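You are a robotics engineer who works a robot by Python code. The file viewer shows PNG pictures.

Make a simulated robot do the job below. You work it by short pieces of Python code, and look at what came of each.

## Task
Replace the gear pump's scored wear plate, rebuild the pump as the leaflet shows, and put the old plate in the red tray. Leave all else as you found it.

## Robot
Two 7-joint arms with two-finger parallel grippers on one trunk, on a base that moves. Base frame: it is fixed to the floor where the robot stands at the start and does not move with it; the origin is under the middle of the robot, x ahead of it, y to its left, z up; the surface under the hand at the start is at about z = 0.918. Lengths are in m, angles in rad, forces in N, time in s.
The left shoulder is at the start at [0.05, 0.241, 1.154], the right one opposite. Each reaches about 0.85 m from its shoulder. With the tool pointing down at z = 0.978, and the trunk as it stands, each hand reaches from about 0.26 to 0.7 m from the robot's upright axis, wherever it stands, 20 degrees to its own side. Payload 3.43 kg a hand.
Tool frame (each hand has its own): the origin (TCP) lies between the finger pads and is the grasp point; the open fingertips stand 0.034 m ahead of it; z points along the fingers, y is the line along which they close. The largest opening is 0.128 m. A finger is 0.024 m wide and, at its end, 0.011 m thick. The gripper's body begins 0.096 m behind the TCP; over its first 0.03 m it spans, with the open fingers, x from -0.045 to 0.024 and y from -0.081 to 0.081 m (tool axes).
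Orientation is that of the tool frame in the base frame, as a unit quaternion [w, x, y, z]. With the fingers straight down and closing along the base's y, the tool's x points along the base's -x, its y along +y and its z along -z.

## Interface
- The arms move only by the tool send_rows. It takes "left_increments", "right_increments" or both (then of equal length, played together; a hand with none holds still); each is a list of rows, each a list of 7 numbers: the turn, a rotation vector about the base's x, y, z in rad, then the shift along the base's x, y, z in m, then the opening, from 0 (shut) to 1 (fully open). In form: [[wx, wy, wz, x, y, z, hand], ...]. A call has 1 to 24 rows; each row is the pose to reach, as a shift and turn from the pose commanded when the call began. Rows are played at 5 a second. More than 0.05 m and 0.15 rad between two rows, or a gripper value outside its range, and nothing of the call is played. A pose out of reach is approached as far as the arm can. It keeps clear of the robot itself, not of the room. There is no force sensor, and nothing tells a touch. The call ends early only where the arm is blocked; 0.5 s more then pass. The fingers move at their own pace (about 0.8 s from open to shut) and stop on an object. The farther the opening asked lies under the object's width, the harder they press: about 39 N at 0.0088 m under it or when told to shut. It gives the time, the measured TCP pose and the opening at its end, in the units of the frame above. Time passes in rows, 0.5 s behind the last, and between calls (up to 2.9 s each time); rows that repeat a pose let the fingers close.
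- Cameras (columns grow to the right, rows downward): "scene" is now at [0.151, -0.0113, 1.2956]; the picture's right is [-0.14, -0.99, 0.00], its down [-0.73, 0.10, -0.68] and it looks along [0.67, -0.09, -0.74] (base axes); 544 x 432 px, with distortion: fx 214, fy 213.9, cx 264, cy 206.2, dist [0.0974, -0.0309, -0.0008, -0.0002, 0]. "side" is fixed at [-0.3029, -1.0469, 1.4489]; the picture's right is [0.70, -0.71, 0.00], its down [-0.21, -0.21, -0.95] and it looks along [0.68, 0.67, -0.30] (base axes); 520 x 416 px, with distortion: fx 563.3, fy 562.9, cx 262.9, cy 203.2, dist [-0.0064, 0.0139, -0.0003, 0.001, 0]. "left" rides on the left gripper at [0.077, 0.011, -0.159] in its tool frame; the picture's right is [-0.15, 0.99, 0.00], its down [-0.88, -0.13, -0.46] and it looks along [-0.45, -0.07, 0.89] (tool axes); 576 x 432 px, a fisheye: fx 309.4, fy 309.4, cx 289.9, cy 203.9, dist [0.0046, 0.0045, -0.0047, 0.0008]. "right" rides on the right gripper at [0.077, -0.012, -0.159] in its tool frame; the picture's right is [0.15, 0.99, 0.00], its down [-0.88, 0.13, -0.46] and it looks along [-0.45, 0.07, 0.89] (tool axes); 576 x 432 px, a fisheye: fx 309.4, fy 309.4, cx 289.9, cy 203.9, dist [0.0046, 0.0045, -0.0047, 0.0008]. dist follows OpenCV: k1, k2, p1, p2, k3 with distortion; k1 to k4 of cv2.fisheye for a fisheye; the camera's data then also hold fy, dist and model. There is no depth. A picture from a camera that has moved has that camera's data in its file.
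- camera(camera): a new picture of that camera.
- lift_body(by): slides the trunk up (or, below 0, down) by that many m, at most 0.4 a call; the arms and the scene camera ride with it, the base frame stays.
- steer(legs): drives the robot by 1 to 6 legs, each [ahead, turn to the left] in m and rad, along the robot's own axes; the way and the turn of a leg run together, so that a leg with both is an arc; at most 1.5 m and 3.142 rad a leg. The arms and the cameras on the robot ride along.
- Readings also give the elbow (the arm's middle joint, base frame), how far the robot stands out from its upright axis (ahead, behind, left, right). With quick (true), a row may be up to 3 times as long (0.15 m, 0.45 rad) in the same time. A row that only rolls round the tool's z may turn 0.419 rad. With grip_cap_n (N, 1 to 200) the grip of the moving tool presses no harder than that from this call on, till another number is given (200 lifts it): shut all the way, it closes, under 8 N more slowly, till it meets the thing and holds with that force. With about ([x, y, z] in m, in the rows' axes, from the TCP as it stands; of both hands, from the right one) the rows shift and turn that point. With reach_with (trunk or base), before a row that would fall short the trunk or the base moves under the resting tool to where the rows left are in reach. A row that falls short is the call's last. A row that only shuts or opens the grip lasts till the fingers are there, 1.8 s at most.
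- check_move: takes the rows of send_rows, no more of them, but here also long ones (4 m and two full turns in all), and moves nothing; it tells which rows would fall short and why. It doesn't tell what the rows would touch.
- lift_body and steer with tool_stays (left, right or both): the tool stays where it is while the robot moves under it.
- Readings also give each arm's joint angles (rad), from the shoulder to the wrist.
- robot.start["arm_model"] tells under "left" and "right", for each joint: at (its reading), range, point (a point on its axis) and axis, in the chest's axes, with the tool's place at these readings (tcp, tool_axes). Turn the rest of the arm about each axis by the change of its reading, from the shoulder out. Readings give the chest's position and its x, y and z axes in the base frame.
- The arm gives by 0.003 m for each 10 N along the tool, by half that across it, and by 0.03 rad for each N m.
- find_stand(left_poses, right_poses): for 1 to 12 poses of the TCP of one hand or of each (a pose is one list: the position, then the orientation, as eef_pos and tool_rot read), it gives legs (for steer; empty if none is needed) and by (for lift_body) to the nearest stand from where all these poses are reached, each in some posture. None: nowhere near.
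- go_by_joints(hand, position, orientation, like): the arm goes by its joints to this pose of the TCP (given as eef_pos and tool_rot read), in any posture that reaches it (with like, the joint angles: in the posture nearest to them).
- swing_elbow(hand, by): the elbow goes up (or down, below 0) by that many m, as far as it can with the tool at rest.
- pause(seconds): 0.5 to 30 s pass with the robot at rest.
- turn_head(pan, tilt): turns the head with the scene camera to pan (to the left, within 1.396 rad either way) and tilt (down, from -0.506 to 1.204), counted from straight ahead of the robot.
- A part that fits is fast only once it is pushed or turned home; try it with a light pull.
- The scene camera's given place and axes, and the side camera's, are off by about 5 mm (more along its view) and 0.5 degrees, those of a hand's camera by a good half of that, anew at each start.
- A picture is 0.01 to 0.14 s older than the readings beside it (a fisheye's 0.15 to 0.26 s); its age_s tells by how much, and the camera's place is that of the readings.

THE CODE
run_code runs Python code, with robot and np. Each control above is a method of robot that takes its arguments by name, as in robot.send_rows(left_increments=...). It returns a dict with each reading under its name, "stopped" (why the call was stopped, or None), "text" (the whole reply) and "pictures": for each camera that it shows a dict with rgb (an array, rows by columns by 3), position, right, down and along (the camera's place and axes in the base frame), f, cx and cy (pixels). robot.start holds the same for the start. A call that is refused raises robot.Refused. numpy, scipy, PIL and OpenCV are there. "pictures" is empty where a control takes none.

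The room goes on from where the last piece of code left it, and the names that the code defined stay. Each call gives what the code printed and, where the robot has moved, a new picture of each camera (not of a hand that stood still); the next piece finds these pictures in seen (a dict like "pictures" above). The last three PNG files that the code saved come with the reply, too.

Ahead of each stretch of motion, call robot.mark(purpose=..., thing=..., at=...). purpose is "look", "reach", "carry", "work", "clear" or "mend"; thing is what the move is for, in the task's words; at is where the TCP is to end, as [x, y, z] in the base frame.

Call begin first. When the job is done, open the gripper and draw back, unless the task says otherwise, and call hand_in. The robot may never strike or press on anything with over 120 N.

Request:
begin()

```text
The code runs in /workdir/runs/start0.
clock: 0.0
left_eef_pos: [0.4932, 0.4531, 1.0801]
left_tool_rot: [0.0, -0.001, 1.0, -0.001]
left_finger_gap: 0.1281
left_joint angles: [-0.613, 2.342, 0.452, 1.253, 2.244, -1.499, 0.068]
left_elbow: [0.1947, 0.4551, 1.3259]
right_eef_pos: [0.3889, -0.3275, 1.1891]
right_tool_rot: [-0.001, 0.001, 1.0, 0.001]
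right_finger_gap: 0.1277
right_joint angles: [-0.408, 2.241, 0.881, 1.651, -0.909, 1.829, -2.546]
right_elbow: [0.1422, -0.4747, 1.334]
trunk travel left (down, up): [-0.325, 0.076]
robot x, y, heading: [0.0003, -0.0016, 0.001]
stands out: [0.538, 0.28, 0.534, 0.548]
chest position: [0.0007, 0.0005, 1.1541]
chest axes: [[1.0, 0.0, 0.0], [0.0, 1.0, 0.0], [0.0, 0.0, 1.0]]
head pan, tilt: [-0.138, 0.826]
at 0 s; pictures: scene, right, left, side
```

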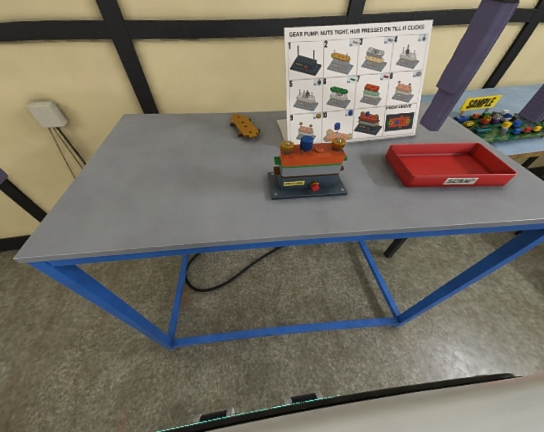

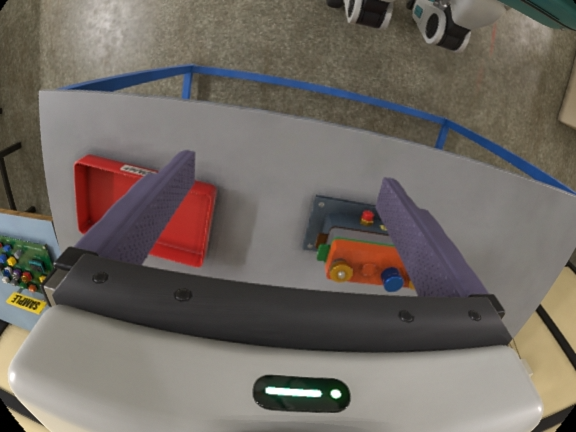

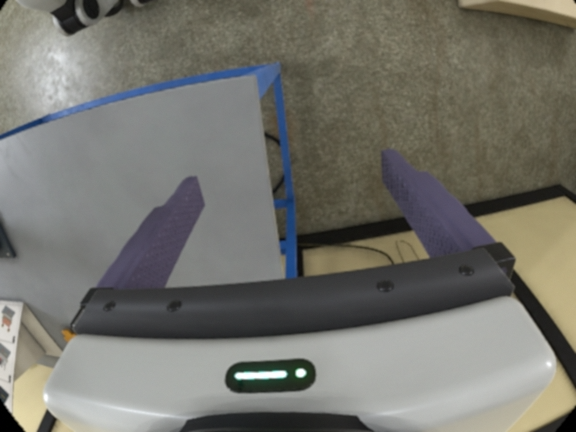

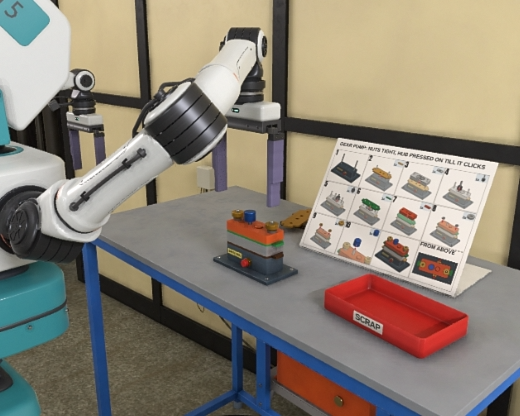

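```python
from PIL import Image
import cv2, json
S=robot.start
print(S.keys())
for k,v in S['pictures'].items():
    print(k,{a:(b if a!='rgb' else b.shape) for a,b in v.items()})
print(S['arm_model'])
def crop(img,box,s,name):
    im=Image.fromarray(img).crop(box)
    im=im.resize((int(im.width*s),int(im.height*s)),Image.LANCZOS); im.save(name)
crop(S['pictures']['scene']['rgb'],(270,10,440,150),7,'a.png')
crop(S['pictures']['side']['rgb'],(295,130,505,305),6,'b.png')
crop(S['pictures']['side']['rgb'],(200,190,320,295),9,'c.png')
```

```text
dict_keys(['stopped', 'text', 'clock', 'left_eef_pos', 'left_tool_rot', 'left_finger_gap', 'left_joint angles', 'left_elbow', 'right_eef_pos', 'right_tool_rot', 'right_finger_gap', 'right_joint angles', 'right_elbow', 'trunk travel left (down, up)', 'robot x, y, heading', 'stands out', 'chest position', 'chest axes', 'head pan, tilt', 'pictures', 'arm_model'])
scene {'position': array([ 0.151 , -0.0113,  1.2956]), 'right': array([-0.1379, -0.9904,  0.    ]), 'down': array([-0.7282,  0.1014, -0.6778]), 'along': array([ 0.6713, -0.0935, -0.7352]), 'f': 214.0, 'cx': 264.0, 'cy': 206.2, 'fy': 213.9, 'dist': array([ 0.0974, -0.0309, -0.0008, -0.0002,  0.    ]), 'model': 'radial', 'age_s': 0.035, 'rgb': (432, 544, 3)}
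right {'position': array([ 0.3125, -0.3389,  1.3493]), 'right': array([-0.1447,  0.9895,  0.0036]), 'down': array([0.8809, 0.1272, 0.4558]), 'along': array([ 0.4506,  0.0691, -0.8901]), 'f': 309.4, 'cx': 289.9, 'cy': 203.9, 'fy': 309.4, 'dist': array([ 0.0046,  0.0045, -0.0047,  0.0008]), 'model': 'fisheye', 'age_s': 0.188, 'rgb': (432, 576, 3)}
left {'position': array([0.4162, 0.4644, 1.2395]), 'right': array([ 1.454e-01,  9.894e-01, -3.000e-04]), 'down': array([ 0.88  , -0.1292,  0.4572]), 'along': array([ 0.4523, -0.0667, -0.8894]), 'f': 309.4, 'cx': 289.9, 'cy': 203.9, 'fy': 309.4, 'dist': array([ 0.0046,  0.0045, -0.0047,  0.0008]), 'model': 'fisheye', 'age_s': 0.227, 'rgb': (432, 576, 3)}
side {'position': array([-0.3029, -1.0469,  1.4489]), 'right': array([ 0.7018, -0.7124,  0.    ]), 'down': array([-0.2115, -0.2083, -0.9549]), 'along': array([ 0.6803,  0.6702, -0.2969]), 'f': 563.3, 'cx': 262.9, 'cy': 203.2, 'fy': 562.9, 'dist': array([-0.0064,  0.0139, -0.0003,  0.001 ,  0.    ]), 'model': 'radial', 'age_s': 0.037, 'rgb': (416, 520, 3)}
{'left': {'at': [-0.61313, 2.34223, 0.45291, 1.25402, 2.24502, -1.49976, 0.06772], 'range': [[-1.15192, 2.96706], [-0.40143, 2.56563], [-2.56563, 2.56563], [0.03491, 2.51327], [-2.86234, 2.86234], [-2.00713, 2.00713], [-3.00197, 3.00197]], 'point': [[0.05, 0.1767, 0.0], [0.05, 0.2411, 0.0], [0.0873, 0.3078, 0.053], [0.1927, 0.4573, 0.1715], [0.2901, 0.4664, 0.1773], [0.4932, 0.4529, 0.1629], [0.4932, 0.4529, 0.1079]], 'axis': [[0.0, -1.0, 0.0], [0.8179, 0.0, -0.5754], [-0.4011, -0.7169, -0.5702], [-0.0131, 0.6269, -0.779], [-0.9953, 0.0665, 0.0702], [-0.0666, -0.9978, -0.0003], [-0.0008, -0.0003, 1.0]], 'slides': [False, False, False, False, False, False, False], 'tcp': [0.4934, 0.453, -0.0731], 'tool_axes': [[-1.0, -0.001, -0.0008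], [-0.001, 1.0, 0.0003], [0.0008, 0.0003, -1.0]]}, 'right': {'at': [-0.40788, 2.24048, 0.88174, 1.65126, -0.90844, 1.8298, -2.54609], 'range': [[-1.15192, 2.96706], [-0.40143, 2.56563], [-2.56563, 2.56563], [0.03491, 2.51327], [-2.86234, 2.86234], [-2.00713, 2.00713], [-3.00197, 3.00197]], 'point': [[0.05, -0.1768, 0.0], [0.05, -0.2412, 0.0], [0.0729, -0.3141, 0.053], [0.1428, -0.4746, 0.1827], [0.226, -0.4376, 0.2192], [0.3894, -0.3273, 0.2715], [0.3893, -0.3271, 0.2165]], 'axis': [[0.0, -1.0, 0.0], [-0.918, 0.0, 0.3967], [0.2462, -0.784, 0.5698], [-0.5109, 0.3946, 0.7637], [0.8012, 0.5407, 0.2565], [-0.5599, 0.8285, 0.0025], [-0.0011, 0.0023, -1.0]], 'slides': [False, False, False, False, False, False, False], 'tcp': [0.3891, -0.3267, 0.0355], 'tool_axes': [[-1.0, 0.0013, 0.0011], [0.0013, 1.0, 0.0023], [-0.0011, 0.0023, -1.0]]}}
at 0 s; pictures: a.png, b.png, c.png
```

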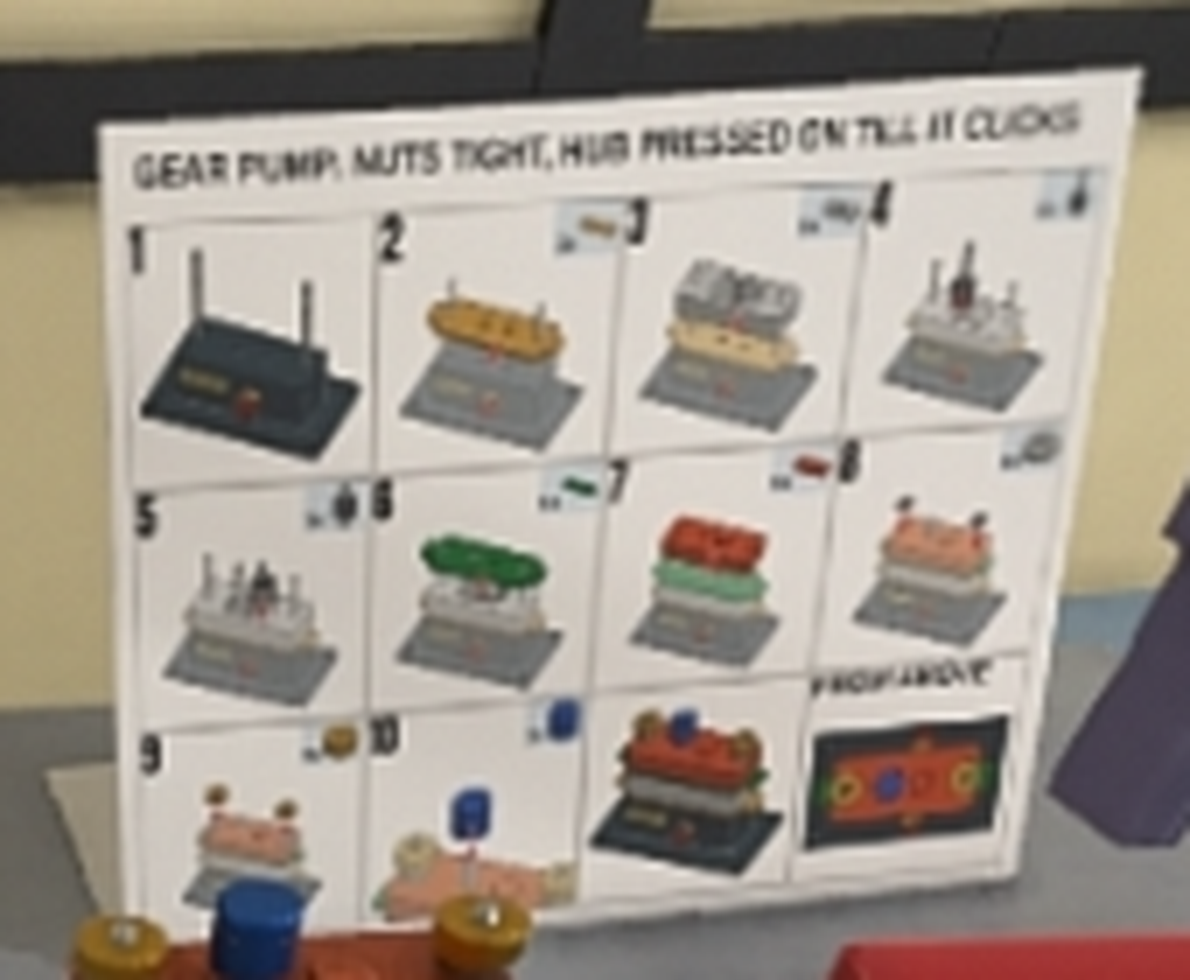

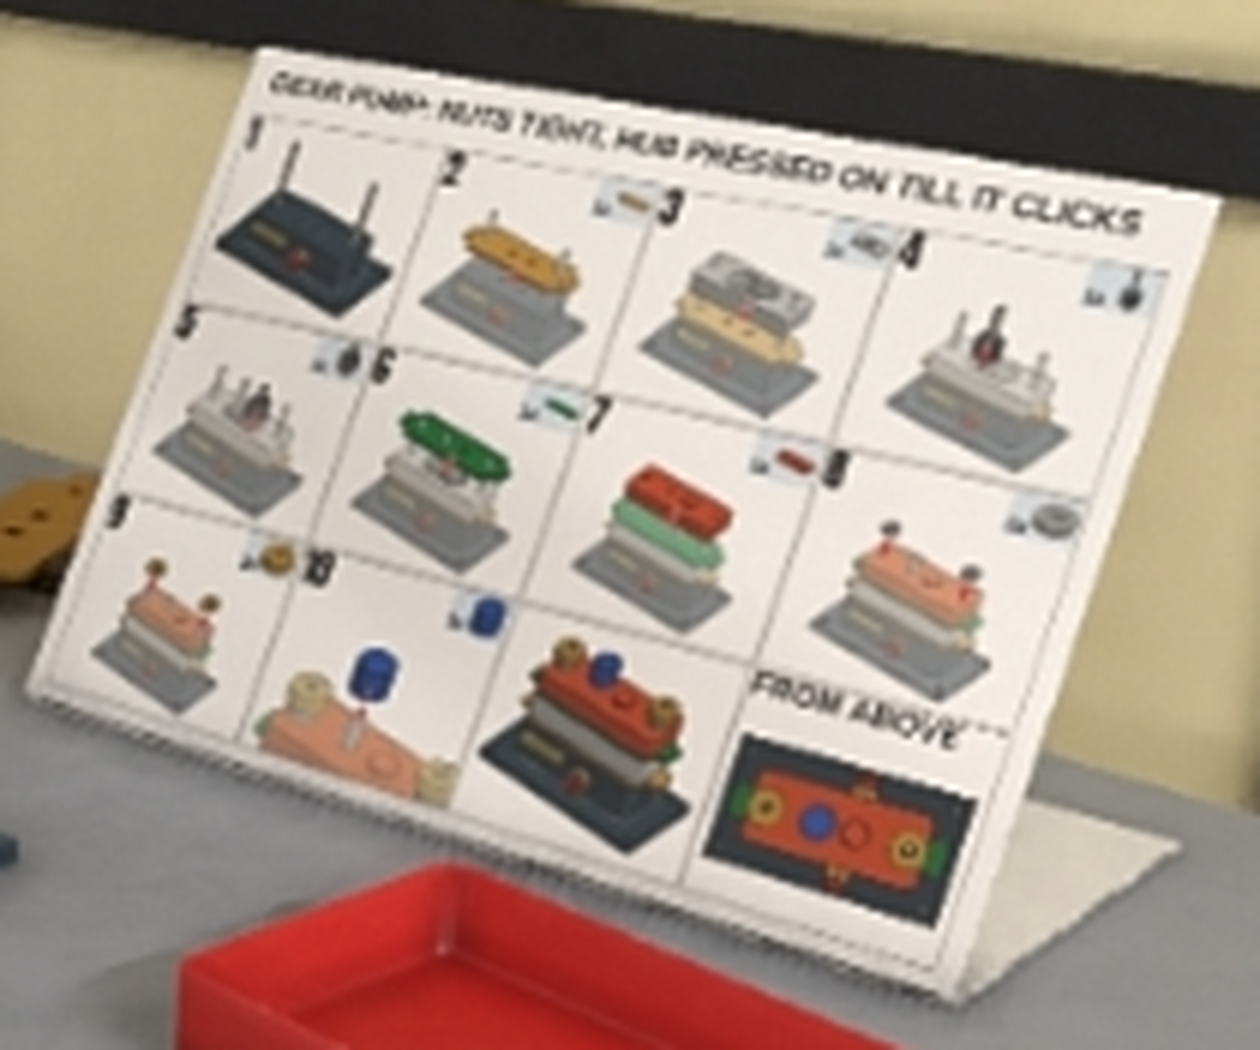

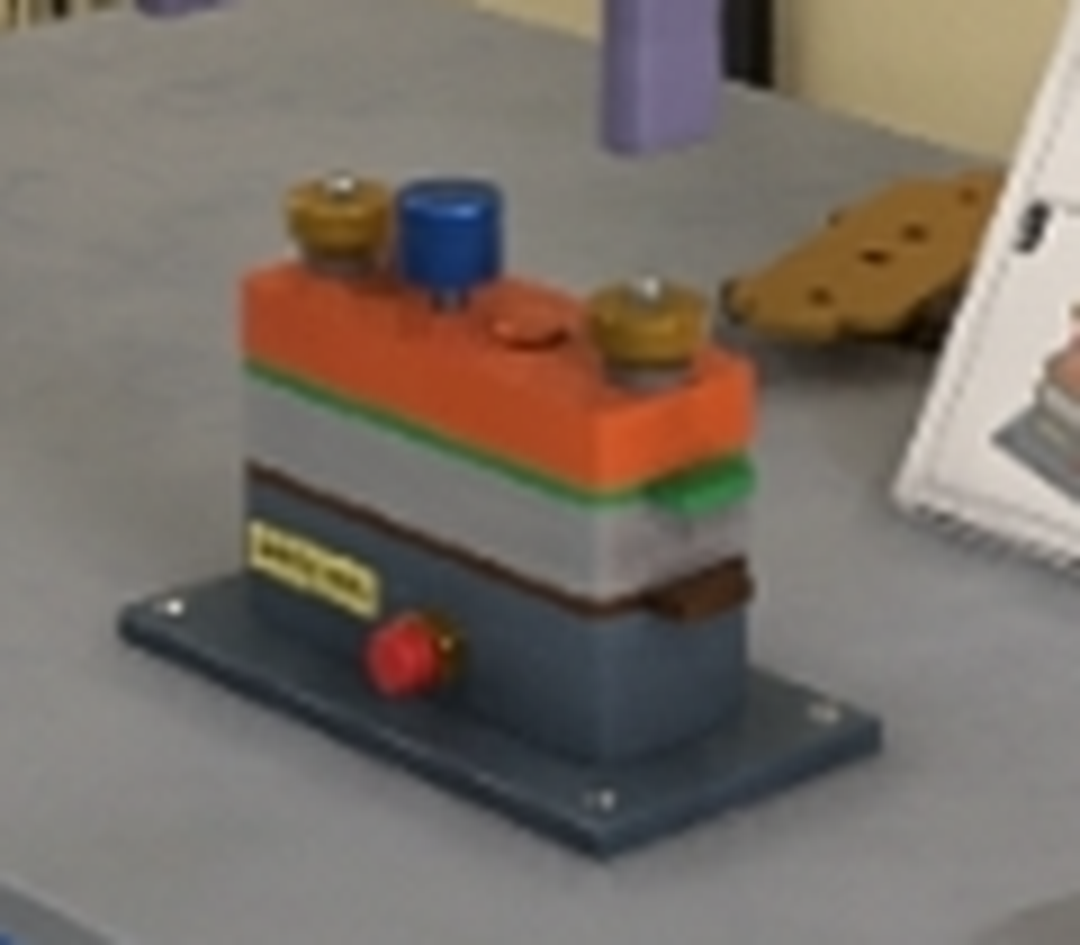

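```python
crop(S['pictures']['scene']['rgb'],(220,100,360,210),8,'a.png')
crop(S['pictures']['right']['rgb'],(295,180,435,305),8,'b.png')
crop(S['pictures']['side']['rgb'],(100,150,520,416),3,'c.png')
print(S['text'])
```

```text
clock: 0.0
left_eef_pos: [0.4932, 0.4531, 1.0801]
left_tool_rot: [0.0, -0.001, 1.0, -0.001]
left_finger_gap: 0.1281
left_joint angles: [-0.613, 2.342, 0.452, 1.253, 2.244, -1.499, 0.068]
left_elbow: [0.1947, 0.4551, 1.3259]
right_eef_pos: [0.3889, -0.3275, 1.1891]
right_tool_rot: [-0.001, 0.001, 1.0, 0.001]
right_finger_gap: 0.1277
right_joint angles: [-0.408, 2.241, 0.881, 1.651, -0.909, 1.829, -2.546]
right_elbow: [0.1422, -0.4747, 1.334]
trunk travel left (down, up): [-0.325, 0.076]
robot x, y, heading: [0.0003, -0.0016, 0.001]
stands out: [0.538, 0.28, 0.534, 0.548]
chest position: [0.0007, 0.0005, 1.1541]
chest axes: [[1.0, 0.0, 0.0], [0.0, 1.0, 0.0], [0.0, 0.0, 1.0]]
head pan, tilt: [-0.138, 0.826]
at 0 s; pictures: a.png, b.png, c.png
```

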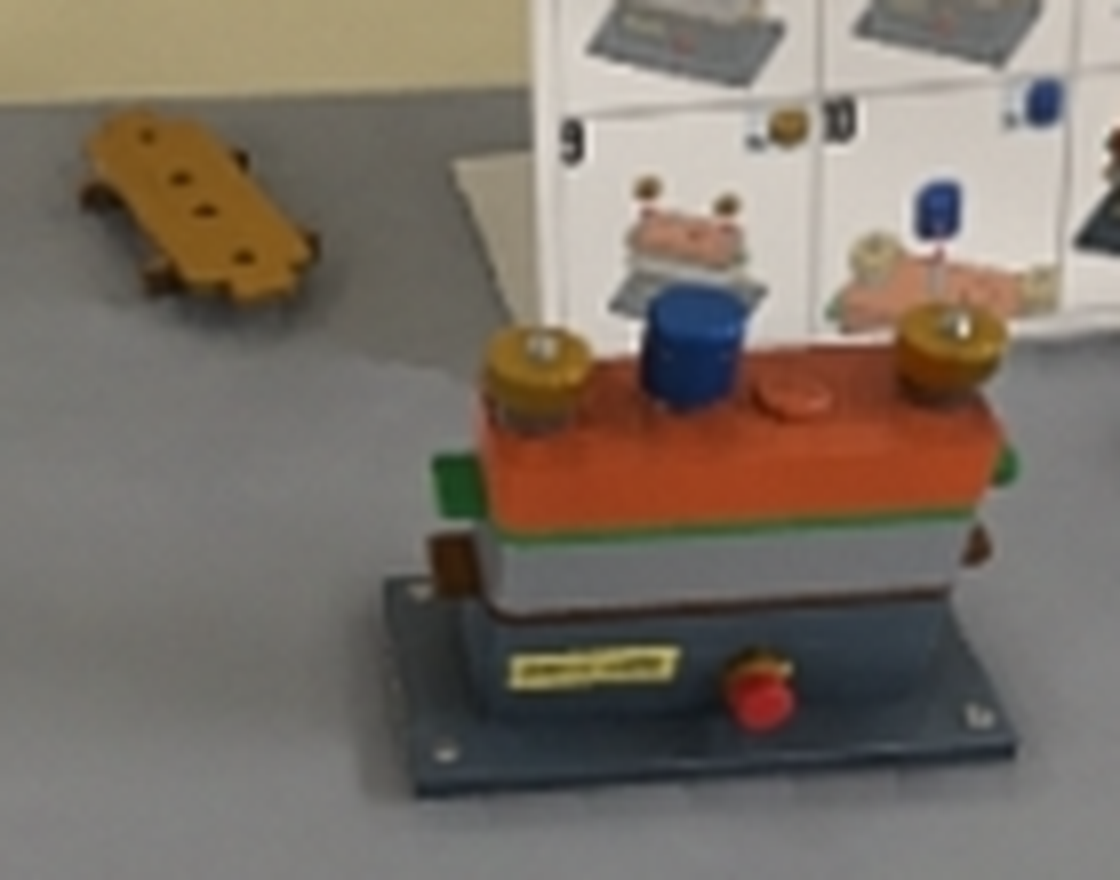

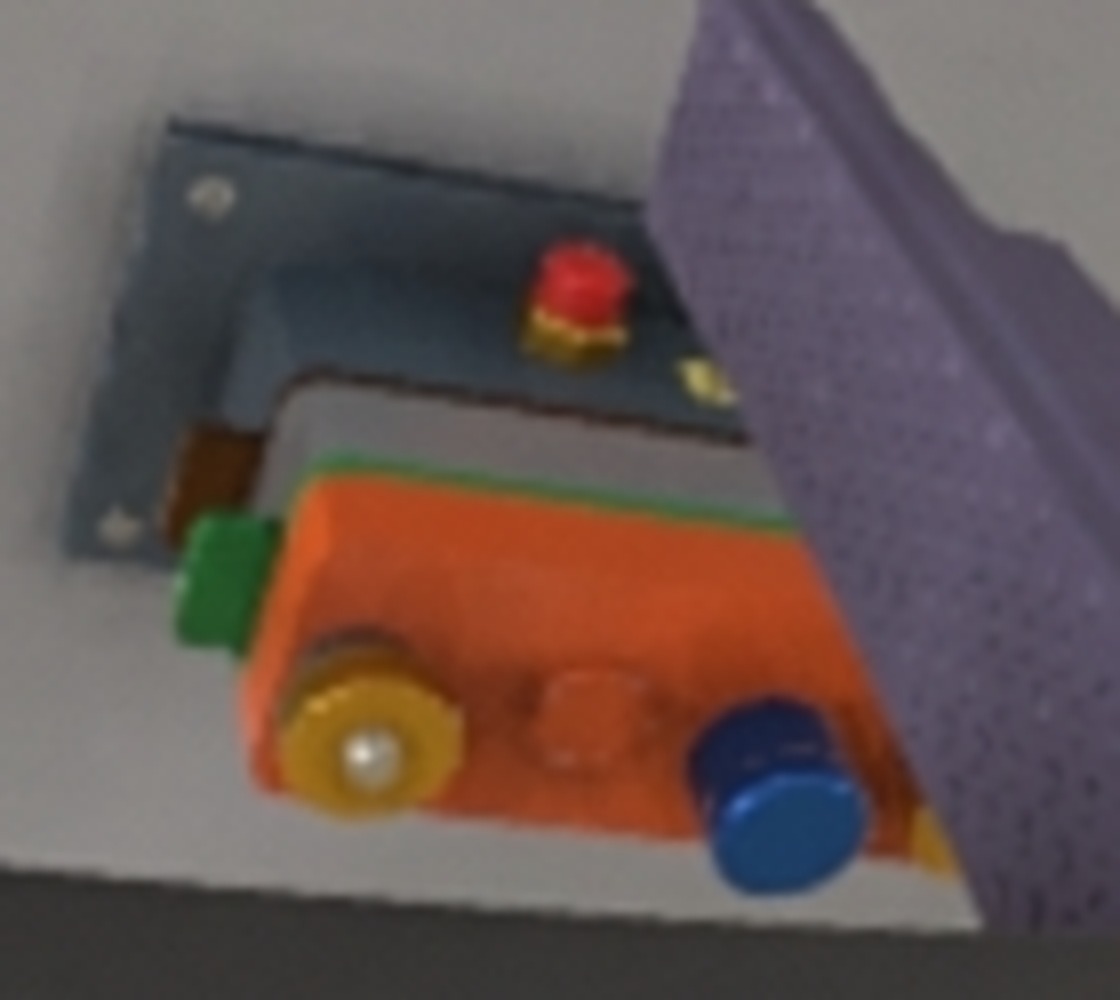

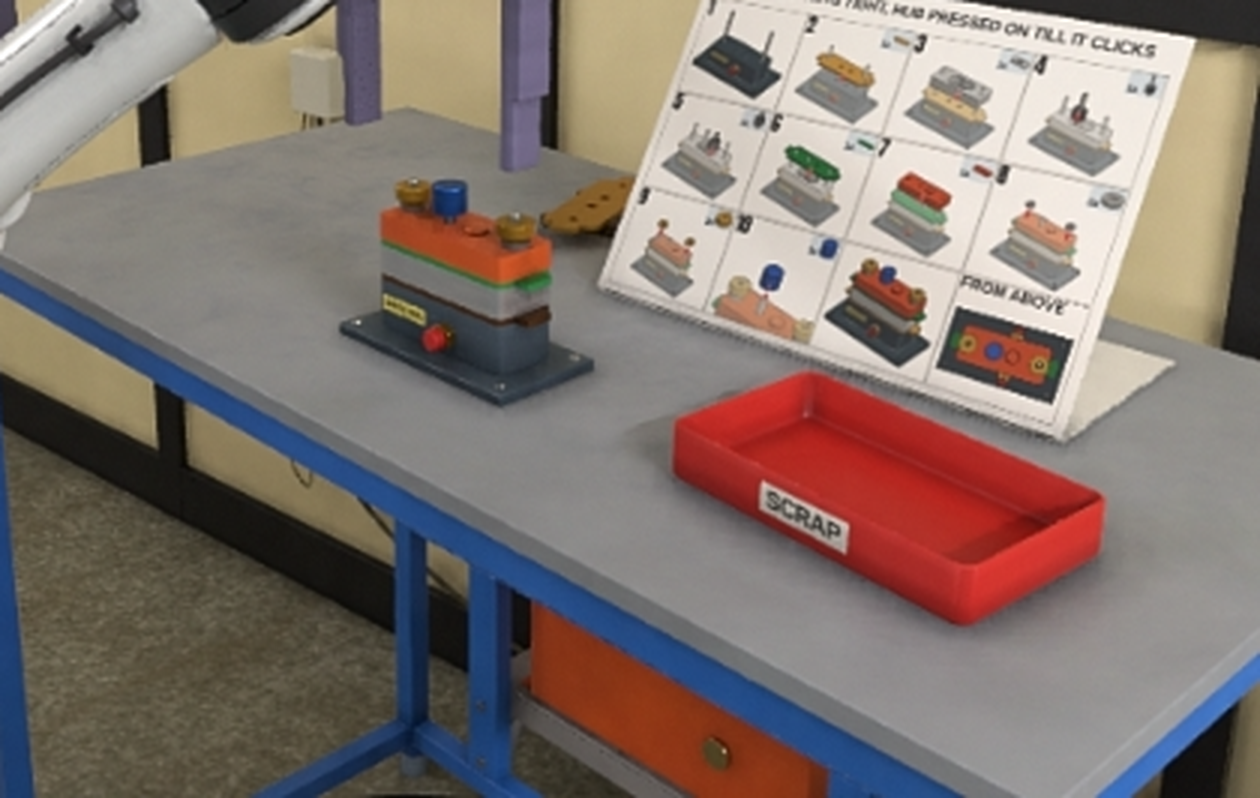

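```python
from scipy.spatial.transform import Rotation as Rot
from scipy.optimize import least_squares
np.set_printoptions(precision=4,suppress=True,linewidth=150)
def camR(c): return np.array([c['right'],c['down'],c['along']])
def Kof(c): return np.array([[c['f'],0,c['cx']],[0,c.get('fy',c['f']),c['cy']],[0,0,1.]])
def ray(c,uv):
    p=np.array(uv,float).reshape(-1,1,2)
    if c['model']=='fisheye': n=cv2.fisheye.undistortPoints(p,Kof(c),np.array(c['dist'],float))
    else: n=cv2.undistortPointsIter(p,Kof(c),np.array(c['dist'],float),None,None,(3,100,1e-10))
    n=n.reshape(-1,2); d=np.c_[n,np.ones(len(n))]@camR(c)
    d/=np.linalg.norm(d,axis=1)[:,None]
    return d[0] if np.ndim(uv)==1 else d
def proj(c,P):
    Q=(np.array(P,float).reshape(-1,3)-c['position'])@camR(c).T
    if c['model']=='fisheye':
        r=np.hypot(Q[:,0],Q[:,1])+1e-12; th=np.arctan2(r,Q[:,2]); k=c['dist']
        td=th*(1+k[0]*th**2+k[1]*th**4+k[2]*th**6+k[3]*th**8)
        uv=np.c_[c['f']*td*Q[:,0]/r+c['cx'],c.get('fy',c['f'])*td*Q[:,1]/r+c['cy']]
    else:
        uv=cv2.projectPoints(Q.reshape(-1,1,3),np.zeros(3),np.zeros(3),Kof(c),np.array(c['dist'],float))[0].reshape(-1,2)
    return uv[0] if np.ndim(P)==1 else uv
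def onz(c,uv,z):
    d=ray(c,uv); 
    t=(z-c['position'][2])/d[...,2]
    return c['position']+d*np.array(t)[...,None]
def tri(obs):
    A=np.zeros((3,3));b=np.zeros(3)
    for c,uv in obs:
        d=ray(c,uv);M=np.eye(3)-np.outer(d,d);w=1
        A+=M;b+=M@c['position']
    P=np.linalg.solve(A,b)
    return P,[np.round(proj(c,P)-np.array(uv),1) for c,uv in obs]
def cpx(box,s,x,y): return np.array([box[0]+x/s-0.5,box[1]+y/s-0.5])
P0=S['pictures'];sc=P0['scene'];sd=P0['side'];rc=P0['right']
a=lambda x,y:cpx((220,100),8,x,y); b=lambda x,y:cpx((295,180),8,x,y); c=lambda x,y:cpx((200,190),9,x,y)
pts={'studR':[(sc,a(958,322)),(rc,b(370,755)),(sd,c(650,287))],
'studL':[(sc,a(541,345)),(sd,c(342,183))],
'hubtop':[(sc,a(697,310)),(rc,b(790,833)),(sd,c(450,198))],
'boss':[(sc,a(795,392)),(rc,b(592,718)),(sd,c(530,318))],
'screwFR':[(sc,a(980,715)),(rc,b(210,195)),(sd,c(603,797))],
'screwFL':[(sc,a(447,750)),(sd,c(175,606))],
'screwBR':[(rc,b(118,525)),(sd,c(825,712))],
'cornerFRtop':[(sc,a(1015,745)),(rc,b(170,135)),(sd,c(607,838))],
'plug':[(sc,a(762,705)),(sd,c(395,660))],
'holeN':[(sc,a(245,258)),(sd,c(820,296))],
'hole2':[(sc,a(205,211)),(sd,c(875,257))],
'hole3':[(sc,a(181,178)),(sd,c(915,232))],
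'holeF':[(sc,a(148,134)),(sd,c(968,193))],
}
for k,v in pts.items(): print(k,*tri(v))
for uv in [(15,259),(123,114),(543,218)]: print(onz(sc,uv,0.918))
```

```text
studR [ 0.5554 -0.2338  1.0419] [array([-0.3,  0.3]), array([ 1.5, -2.5]), array([ 1.6, -1.2])]
studL [ 0.5564 -0.1182  1.0426] [array([-0.1,  1.5]), array([ 0.5, -1.2])]
hubtop [ 0.5592 -0.1602  1.0488] [array([-0.5,  1. ]), array([ 1. , -2.9]), array([ 1.8, -1.8])]
boss [ 0.5566 -0.1915  1.0238] [array([-0.6,  0.3]), array([ 1. , -3.1]), array([ 1.8, -1.5])]
screwFR [ 0.5164 -0.2576  0.926 ] [array([-0.3,  1. ]), array([ 1.3, -1.9]), array([ 2.2, -1.6])]
screwFL [ 0.5209 -0.0907  0.9264] [array([-0.2,  1.9]), array([ 1.2, -1.6])]
screwBR [ 0.5952 -0.2599  0.923 ] [array([ 2.1, -2.4]), array([ 2.1, -0.9])]
cornerFRtop [ 0.5077 -0.2669  0.9206] [array([-0.3,  0.9]), array([ 1.1, -1.8]), array([ 2. , -1.4])]
plug [ 0.5123 -0.1848  0.9415] [array([-0.2,  1.7]), array([ 1. , -1.5])]
holeN [ 0.8141 -0.0574  0.9332] [array([0. , 1.3]), array([ 0.5, -1.3])]
hole2 [ 0.8548 -0.0443  0.9332] [array([0.1, 1.3]), array([ 0.5, -1.3])]
hole3 [ 0.8837 -0.0363  0.9334] [array([0.1, 1.5]), array([ 0.5, -1.5])]
holeF [ 0.9237 -0.0246  0.9347] [array([0.1, 1.4]), array([ 0.5, -1.5])]
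[0.4273 0.4137 0.918 ]
[1.0266 0.393  0.918 ]
[ 0.3793 -0.6427  0.918 ]
at 0 s; pictures: none, as the robot has not moved
```

```python
for uv in [(172,346),(400,321),(280,332)]: print('floor',onz(sc,uv,0.0),onz(sc,uv,0.1))
print('legFL',tri([(sc,(172,346)),(P0['left'],(277,66))]))
print('legFR',tri([(sc,(400,321)),(rc,(192,69))]))
print('legFL2',tri([(sc,(172,346)),(rc,(447,122))]))
for uv in [(214,413),(304,397)]: print('wheel',onz(sc,uv,0.05),onz(sc,uv,0.15))
for uv in [(370,27),(452,49),(560,25)]: print('wheel r',onz(rc,uv,0.05),onz(rc,uv,0.15),onz(rc,uv,0.3))
def Rdown(yaw=0,tilt=0):
    R0=np.array([[-1,0,0],[0,1,0],[0,0,-1.]])
    return Rot.from_euler('z',yaw).as_matrix()@Rot.from_euler('y',-tilt).as_matrix()@R0
def quat(R):
    q=Rot.from_matrix(R).as_quat(); return [float(q[3]),float(q[0]),float(q[1]),float(q[2])]
def Rq(q): return Rot.from_quat([q[1],q[2],q[3],q[0]]).as_matrix()
for side in ['left','right']:
  for p,R in [([0.868,-0.04,0.96],Rdown(0.29)),([0.868,-0.04,0.955],Rdown(0.29,0.5)),([0.81,-0.06,0.955],Rdown(0.29,0.5))]:
    r=robot.find_stand(**{side+'_poses':[p+quat(R)]}); print(side,p,r['text'])
```

```text
floor [0.4548 0.4106 0.    ] [0.4313 0.3781 0.1   ]
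floor [ 0.4076 -0.7798  0.    ] [ 0.3878 -0.7205  0.1   ]
floor [ 0.433  -0.1354  0.    ] [ 0.4113 -0.1258  0.1   ]
legFL (array([0.448, 0.408, 0.014]), [array([-0.5,  0.9]), array([-0.4,  0.9])])
legFR (array([ 0.3945, -0.7258,  0.0875]), [array([-0.9, -0.9]), array([-0.4, -1. ])])
legFL2 (array([0.4353, 0.3787, 0.109 ]), [array([-0.6, -1.4]), array([-0.4, -1.4])])
wheel [0.1853 0.1884 0.05  ] [0.1826 0.1724 0.15  ]
wheel [ 0.1798 -0.1858  0.05  ] [ 0.1775 -0.1718  0.15  ]
wheel r [ 0.1235 -0.0325  0.05  ] [ 0.138 -0.056  0.15 ] [ 0.1598 -0.0914  0.3   ]
wheel r [0.114  0.3548 0.05  ] [0.1293 0.3014 0.15  ] [0.1522 0.2214 0.3   ]
wheel r [-0.2675  1.0039  0.05  ] [-0.2229  0.9005  0.15  ] [-0.1559  0.7455  0.3   ]
left [0.868, -0.04, 0.96] legs: [[0.0, -0.785], [0.1061, 0.0], [0.0, -0.262]]
by: 0.0
left [0.868, -0.04, 0.955] legs: [[0.075, 0.0], [0.0, -1.047]]
by: 0.0
left [0.81, -0.06, 0.955] legs: [[0.0, -1.107], [0.1677, 0.0], [0.0, 0.583]]
by: 0.0
right [0.868, -0.04, 0.96] legs: [[0.075, 0.0], [0.0, 1.047]]
by: 0.0
right [0.868, -0.04, 0.955] legs: [[0.075, 0.0], [0.0, 1.047]]
by: 0.0
right [0.81, -0.06, 0.955] legs: [[0.075, 0.0], [0.0, 0.524]]
by: 0.0
at 0 s; pictures: scene, side
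```

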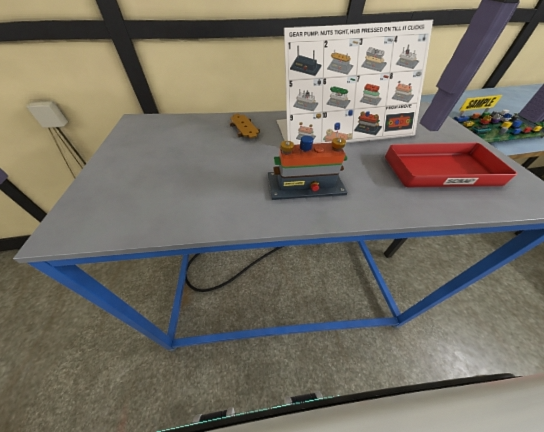

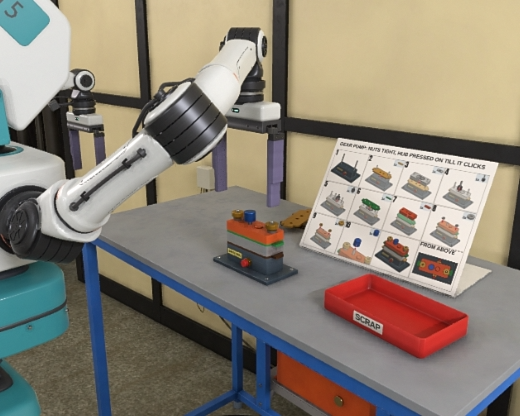

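```python
crop(rc['rgb'],(300,0,576,130),4,'a.png')
crop(P0['left']['rgb'],(0,0,300,130),4,'b.png')
crop(sd['rgb'],(0,0,200,416),2.5,'c.png')
la=lambda x,y:cpx((270,10),7,x,y); lb=lambda x,y:cpx((295,130),6,x,y)
for k,(u,v) in {'TL':((97,125),(258,47)),'TR':((1143,68),(1222,200)),'BR':((1015,895),(960,1003))}.items():
    print(k,*tri([(sc,la(*u)),(sd,lb(*v))]))
print('BL',onz(sd,lb(25,695),0.918), 'foot back L',onz(sc,la(45,770),0.92))
tc=lambda x,y:cpx((100,150),3,x,y)
for k,(u,v,w) in {'FL':((408,174),(676,421),(216,187)),'BL':((390,145),(810,372),(203,265)),'BR':((481,143),(1104,494),(78,228)),'FR':((516,173),(965,567),(77,158))}.items():
    print('tray',k,*tri([(sc,u),(sd,tc(*v))]))
```

```text
TL [ 0.8726 -0.1628  1.1787] [array([0. , 1.3]), array([ 0.1, -1. ])]
TR [ 0.8835 -0.5815  1.1772] [array([-0.3,  1.2]), array([ 0.1, -1.2])]
BR [ 0.7333 -0.5855  0.9142] [array([ 0.1, -0.2]), array([-0.1,  0.2])]
BL [ 0.7189 -0.1687  0.918 ] foot back L [ 0.9222 -0.1635  0.92  ]
tray FL [ 0.5185 -0.4147  0.9501] [array([-0.3,  1.5]), array([ 0.9, -1.6])]
tray BL [ 0.6421 -0.4364  0.9527] [array([-0.2,  1.2]), array([ 0.6, -1.4])]
tray BR [ 0.6089 -0.6693  0.9554] [array([-0.2,  0.6]), array([ 0.3, -0.8])]
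tray FR [ 0.4826 -0.6492  0.9524] [array([-0.4,  1.4]), array([ 0.9, -1.7])]
at 0 s; pictures: a.png, b.png, c.png
```

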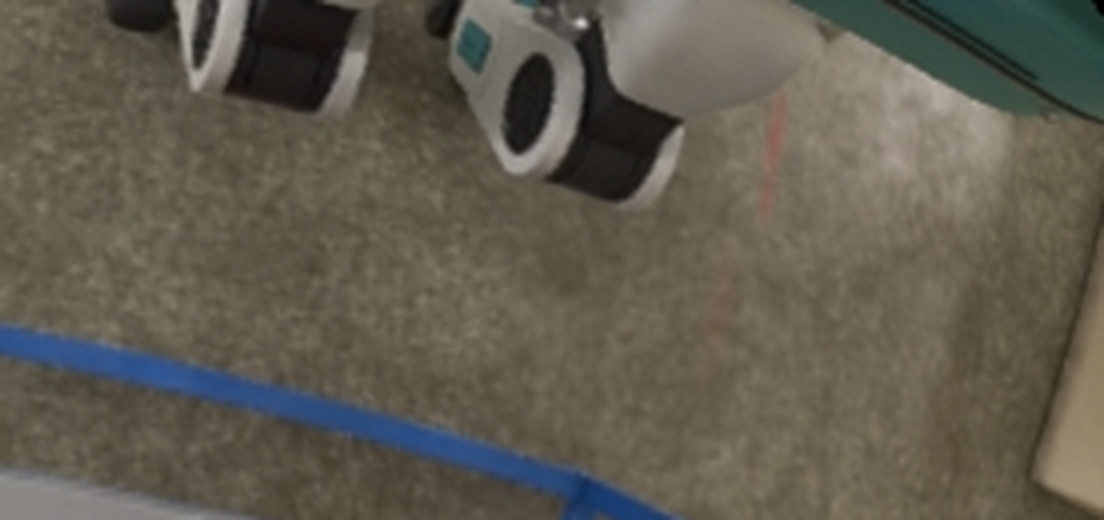

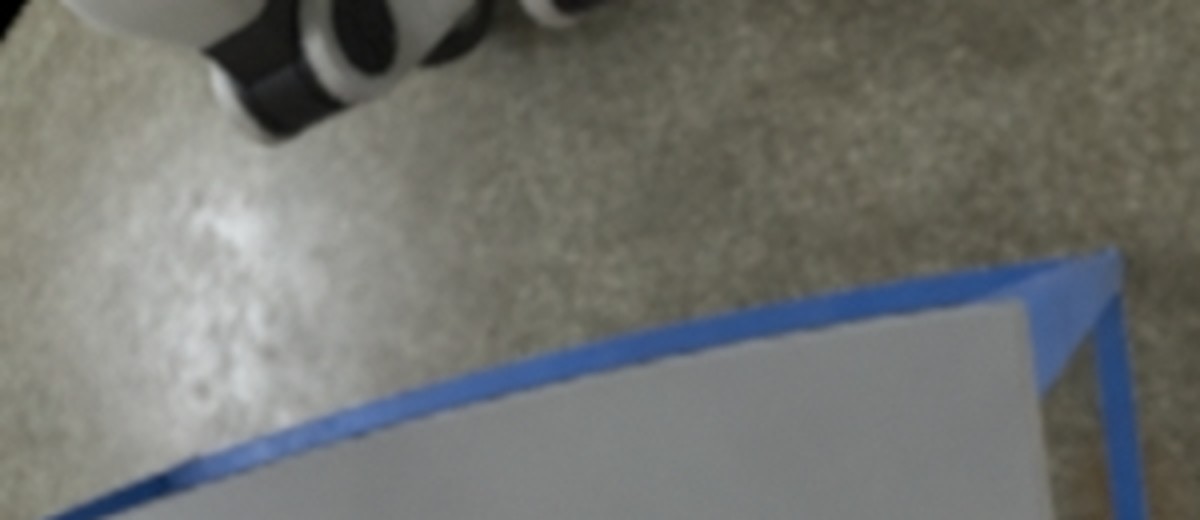

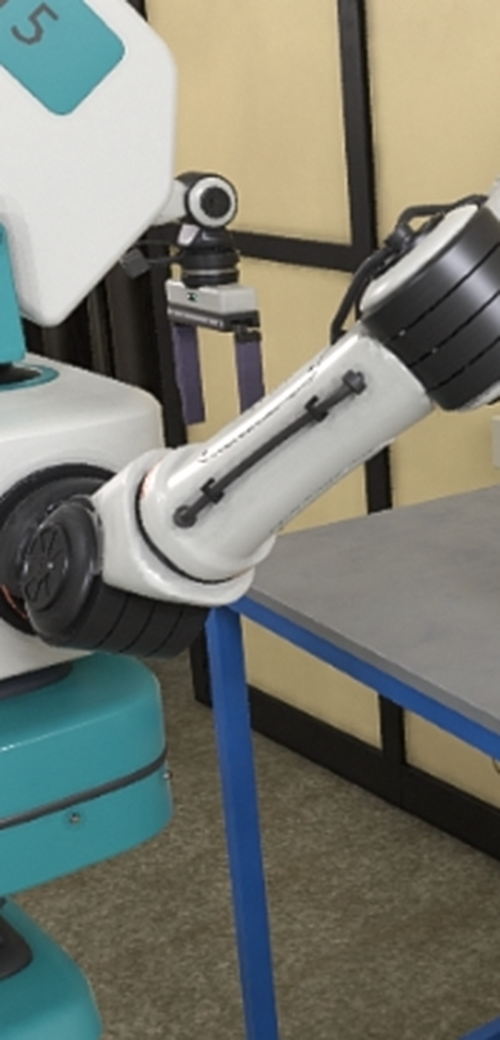

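```python
print('kneeL',tri([(sc,(214,413)),(rc,(450,48))]),'kneeR',tri([(sc,(304,397)),(rc,(367,26))]))
for uv in [(500,1),(530,20),(550,28),(575,30)]:
    print(uv,[onz(rc,uv,z) for z in (0.8,0.9,1.0,1.1)])
for uv in [(68,310),(64,270),(65,170),(40,410),(30,332)]:
    d=ray(sd,uv); print(uv,[sd['position']+d*(y-sd['position'][1])/d[1] for y in (-0.15,-0.08,0)])
AM=S['arm_model']
def fk(side,q,chest=np.array([0,0,1.154]),yaw=0,full=False):
    m=AM[side]; T=np.eye(4); pts=[]
    for i in range(7):
        ax=np.array(m['axis'][i]);ax=ax/np.linalg.norm(ax);p=np.array(m['point'][i])
        pts.append(T[:3,:3]@p+T[:3,3])
        R=Rot.from_rotvec(ax*(q[i]-m['at'][i])).as_matrix();Ti=np.eye(4);Ti[:3,:3]=R;Ti[:3,3]=p-R@p
        T=T@Ti
    Z=Rot.from_euler('z',yaw).as_matrix()
    P=Z@(T[:3,:3]@np.array(m['tcp'])+T[:3,3])+chest; R=Z@T[:3,:3]@np.array(m['tool_axes']).T
    if full: return P,R,np.array([Z@p+chest for p in pts])
    return P,R
def ik(side,P,R,q0,chest=np.array([0,0,1.154]),yaw=0):
    rg=np.array(AM[side]['range']); q0=np.clip(q0,rg[:,0]+1e-3,rg[:,1]-1e-3)
    def f(q):
        p,r=fk(side,q,chest,yaw)
        return np.r_[(p-P)*10,Rot.from_matrix(r@R.T).as_rotvec()*3,0.01*(q-q0)]
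    s=least_squares(f,q0,bounds=(rg[:,0],rg[:,1]))
    return s.x,np.linalg.norm(s.fun[:6])
qR=np.array(S['right_joint angles']);qL=np.array(S['left_joint angles'])
print(fk('right',qR))
for bx in (0.14,0.17):
  ch=np.array([bx,0,1.154])
  for nm,p,R in [('hub+90',[0.558,-0.16,1.06],Rdown(np.pi/2)),('hub0',[0.558,-0.16,1.06],Rdown(0)),('hub-90',[0.558,-0.16,1.06],Rdown(-np.pi/2)),('plate',[0.868,-0.04,0.96],Rdown(0.29,0.45)),('plate',[0.868,-0.04,0.96],Rdown(0.29,0.6))]:
    print(bx,nm,*ik('right',np.array(p),R,qR,ch))
  for nm,p,R in [('L hub+90',[0.558,-0.1,1.06],Rdown(np.pi/2)),('hub0',[0.558,-0.1,1.06],Rdown(0)),('hub-90',[0.558,-0.1,1.06],Rdown(-np.pi/2))]:
    print(bx,nm,*ik('left',np.array(p),R,qL,ch))
```

```text
kneeL (array([0.1755, 0.122 , 0.4704]), [array([-0.3, -0.9]), array([-0.2, -0.6])]) kneeR (array([ 0.1741, -0.1317,  0.4256]), [array([-0.8, -1.3]), array([-0.3, -1.1])])
(500, 1) [array([0.0924, 0.0448, 0.8   ]), array([ 0.1325, -0.0251,  0.9   ]), array([ 0.1725, -0.0949,  1.    ]), array([ 0.2126, -0.1648,  1.1   ])]
(530, 20) [array([0.0984, 0.1321, 0.8   ]), array([0.1373, 0.0463, 0.9   ]), array([ 0.1763, -0.0394,  1.    ]), array([ 0.2153, -0.1251,  1.1   ])]
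(550, 28) [array([0.0892, 0.1968, 0.8   ]), array([0.1299, 0.0993, 0.9   ]), array([0.1705, 0.0018, 1.    ]), array([ 0.2112, -0.0958,  1.1   ])]
(575, 30) [array([0.054 , 0.2859, 0.8   ]), array([0.1011, 0.1721, 0.9   ]), array([0.1481, 0.0584, 1.    ]), array([ 0.1952, -0.0554,  1.1   ])]
(68, 310) [array([ 0.1027, -0.15  ,  0.96  ]), array([ 0.1343, -0.08  ,  0.9218]), array([0.1705, 0.    , 0.8782])]
(64, 270) [array([ 0.1038, -0.15  ,  1.0387]), array([ 0.1355, -0.08  ,  1.0067]), array([0.1718, 0.    , 0.9701])]
(65, 170) [array([ 0.1256, -0.15  ,  1.2177]), array([ 0.159 , -0.08  ,  1.1997]), array([0.1973, 0.    , 1.179 ])]
(40, 410) [array([ 0.0289, -0.15  ,  0.7851]), array([ 0.0547, -0.08  ,  0.7333]), array([0.0843, 0.    , 0.6741])]
(30, 332) [array([ 0.0304, -0.15  ,  0.9447]), array([ 0.0564, -0.08  ,  0.9054]), array([0.0861, 0.    , 0.8604])]
(array([ 0.3894, -0.3268,  1.1894]), array([[-1.    ,  0.0019, -0.0007],
       [ 0.0019,  1.    ,  0.0018],
       [ 0.0007,  0.0018, -1.    ]]))
0.14 hub+90 [-1.1519  2.5234  1.5936  2.1146 -1.2842  1.6863 -3.002 ] 1.0471330991598424
0.14 hub0 [-0.735   2.5656  0.9707  1.8342 -0.925   1.3636 -2.1664] 3.962338798631948e-05
0.14 hub-90 [-0.7349  2.5656  0.9705  1.8342 -0.925   1.3635 -0.5958] 0.00014626916510864809
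0.14 plate [-1.1519  2.5656  1.0336  1.5475 -1.5116  0.7023 -2.4589] 1.465262062431708
0.14 plate [-1.1519  2.5656  1.0042  1.5846 -1.6779  0.6058 -2.3189] 1.3092636423895456
0.14 L hub+90 [-1.1519  2.5656  1.5142  1.9754  1.9401 -1.2629  2.9674] 1.6425002016918575
0.14 hub0 [-1.1519  2.5656  1.5143  1.9757  1.94   -1.263   1.3968] 1.642245014250856
0.14 hub-90 [-1.1519  2.5656  1.5142  1.9756  1.9401 -1.2631 -0.1741] 1.6415120474101914
0.17 hub+90 [-1.1519  2.4991  1.6297  2.1644 -1.2337  1.7021 -3.002 ] 0.8796183392471647
0.17 hub0 [-0.6562  2.5428  0.9372  1.9498 -0.8938  1.325  -2.1206] 4.366506093092197e-05
0.17 hub-90 [-0.6204  2.5656  0.8907  1.9497 -0.8622  1.2952 -0.5755] 0.00014158921639484572
0.17 plate [-1.1519  2.5656  1.0484  1.5911 -1.541   0.7361 -2.4064] 1.2828826217020612
0.17 plate [-1.1519  2.5656  1.0182  1.6329 -1.7186  0.6427 -2.2575] 1.1292958236005606
0.17 L hub+90 [-1.1519  2.5656  1.5349  2.0182  1.9602 -1.2728  3.002 ] 1.5933453593846043
0.17 hub0 [-1.1519  2.5656  1.539   2.0285  1.9524 -1.2727  1.454 ] 1.5924536517921406
0.17 hub-90 [-1.1519  2.5656  1.5389  2.0285  1.9524 -1.2728 -0.1168] 1.5917057377870958
at 0 s; pictures: none, as the robot has not moved
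```

```python
rng=np.random.default_rng(0)
def multi(side,P,R,ch,yaw=0,n=14):
    rg=np.array(AM[side]['range']); out=[]
    for i in range(n):
        q0=rg[:,0]+rng.random(7)*(rg[:,1]-rg[:,0])
        q,e=ik(side,np.array(P),R,q0,ch,yaw)
        if e<0.01: out.append(q)
    return out
ch=np.array([0.17,0,1.154])
for side,nm,p,R in [('right','hub-90',[0.558,-0.16,1.06],Rdown(-np.pi/2)),('right','plate',[0.868,-0.04,0.96],Rdown(0.29,0.5)),('left','tab',[0.558,-0.10,1.0],Rdown(-np.pi/2))]:
    print(side,nm)
    for q in sorted(multi(side,p,R,ch),key=lambda q:q[0]):
        print('  ',q.round(2),fk(side,q,ch,full=True)[2][3].round(3))
```

```text
right hub-90
   [-0.69  2.52  0.98  1.95 -0.92  1.35 -0.53] [ 0.396 -0.408  1.349]
   [-0.68  2.53  0.97  1.95  2.23 -1.35  2.61] [ 0.394 -0.406  1.351]
   [ 1.58  0.66 -1.1   1.95 -1.37  2.01 -0.24] [ 0.475 -0.418  1.166]
   [ 1.77  0.72 -1.33  1.95 -1.28  1.85 -0.28] [ 0.461 -0.43   1.208]
   [ 1.9   0.73 -1.49  1.95 -1.23  1.76 -0.31] [ 0.45  -0.434  1.234]
   [ 2.49  0.6  -2.21  1.95 -0.89  1.32 -0.55] [ 0.391 -0.402  1.358]
   [ 2.71  0.39 -2.52  1.95 -0.62  1.12 -0.78] [ 0.355 -0.349  1.412]
right plate
   [ 1.13 -0.26 -0.16  0.91  0.03 -1.56  0.03] [ 0.499 -0.158  1.045]
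   [ 1.24 -0.03 -0.69  0.91 -2.59  1.48 -2.86] [ 0.517 -0.22   1.067]
   [ 1.3   0.04 -0.87  0.91  0.73 -1.43  0.35] [ 0.522 -0.237  1.083]
   [ 1.73  0.12 -1.87  0.91 -1.53  1.01 -2.6 ] [ 0.527 -0.261  1.197]
left tab
   [ 1.41 -0.17 -1.12  1.43  1.32 -2.01 -0.07] [0.52  0.172 1.114]
   [ 1.75 -0.08 -1.5   1.43  1.74 -1.65 -0.05] [0.523 0.197 1.209]
   [ 2.28 -0.2  -2.1   1.43 -0.7   1.16  2.81] [0.454 0.162 1.342]
at 0 s; pictures: none, as the robot has not moved
```

```python
robot.mark(purpose='reach',thing='gear pump',at=[0.569,-0.3275,1.189])
r=robot.steer(legs=[[0.18,0]])
print(r['text'])
```

```text
clock: 5.7
left_eef_pos: [0.6169, 0.4526, 1.081]
left_tool_rot: [0.0, 0.0, 1.0, -0.001]
left_finger_gap: 0.1281
left_joint angles: [-0.613, 2.342, 0.452, 1.253, 2.244, -1.499, 0.068]
left_elbow: [0.3179, 0.4569, 1.3274]
right_eef_pos: [0.5128, -0.3275, 1.1895]
right_tool_rot: [-0.001, 0.002, 1.0, 0.001]
right_finger_gap: 0.1277
right_joint angles: [-0.408, 2.241, 0.881, 1.651, -0.909, 1.829, -2.546]
right_elbow: [0.2648, -0.4744, 1.3353]
trunk travel left (down, up): [-0.325, 0.076]
robot x, y, heading: [0.125, -0.0004, -0.002]
stands out: [0.538, 0.28, 0.534, 0.548]
chest position: [0.1231, -0.0001, 1.1529]
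chest axes: [[1.0, -0.0014, 0.0], [0.0014, 1.0, 0.0], [0.0, 0.0, 1.0]]
head pan, tilt: [-0.138, 0.826]
stopped in leg 1: the robot was blocked (the scanner: something stands in the base's way); the commanded pose is now the measured one
at 6 s; pictures: scene, right, left, side
```

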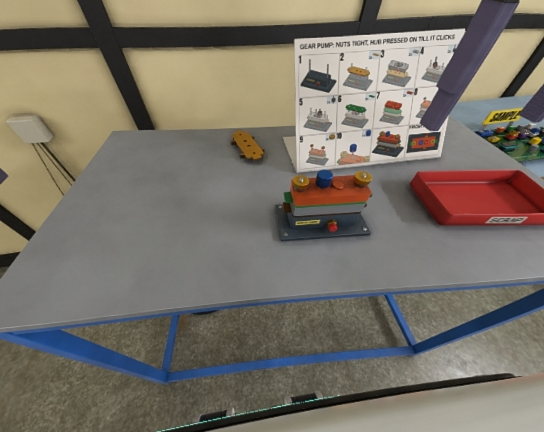

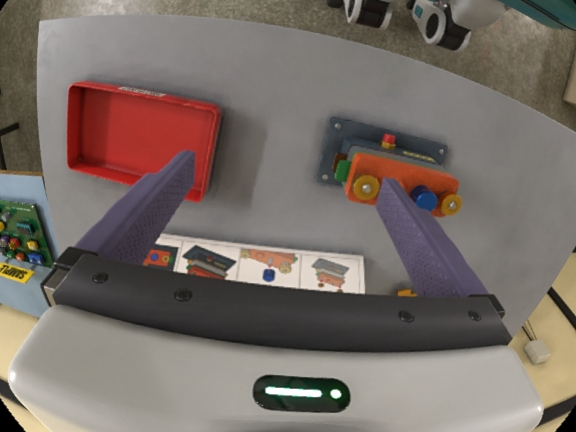

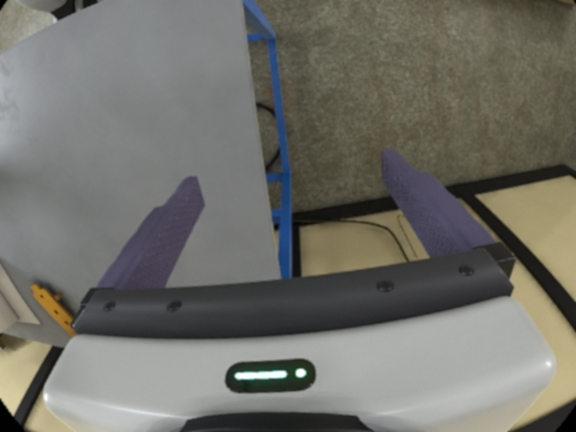

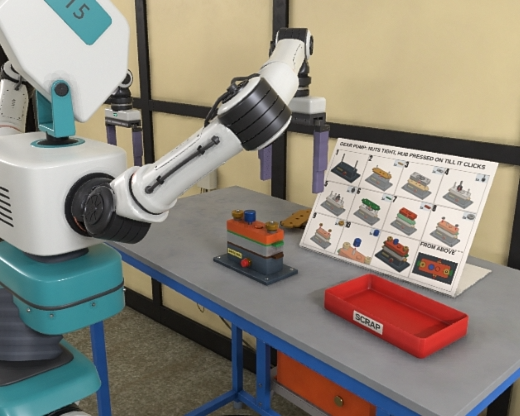

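```python
P1=dict(seen); R1=r
crop(P1['scene']['rgb'],(290,25,470,175),7,'a.png')
crop(P1['right']['rgb'],(310,105,470,230),8,'b.png')
crop(P1['right']['rgb'],(140,225,380,300),6,'c.png')
print(P1['right']['position'],P1['scene']['position'])
```

```text
[ 0.4347 -0.3398  1.3491] [ 0.2744 -0.0115  1.2956]
at 6 s; pictures: a.png, b.png, c.png
```

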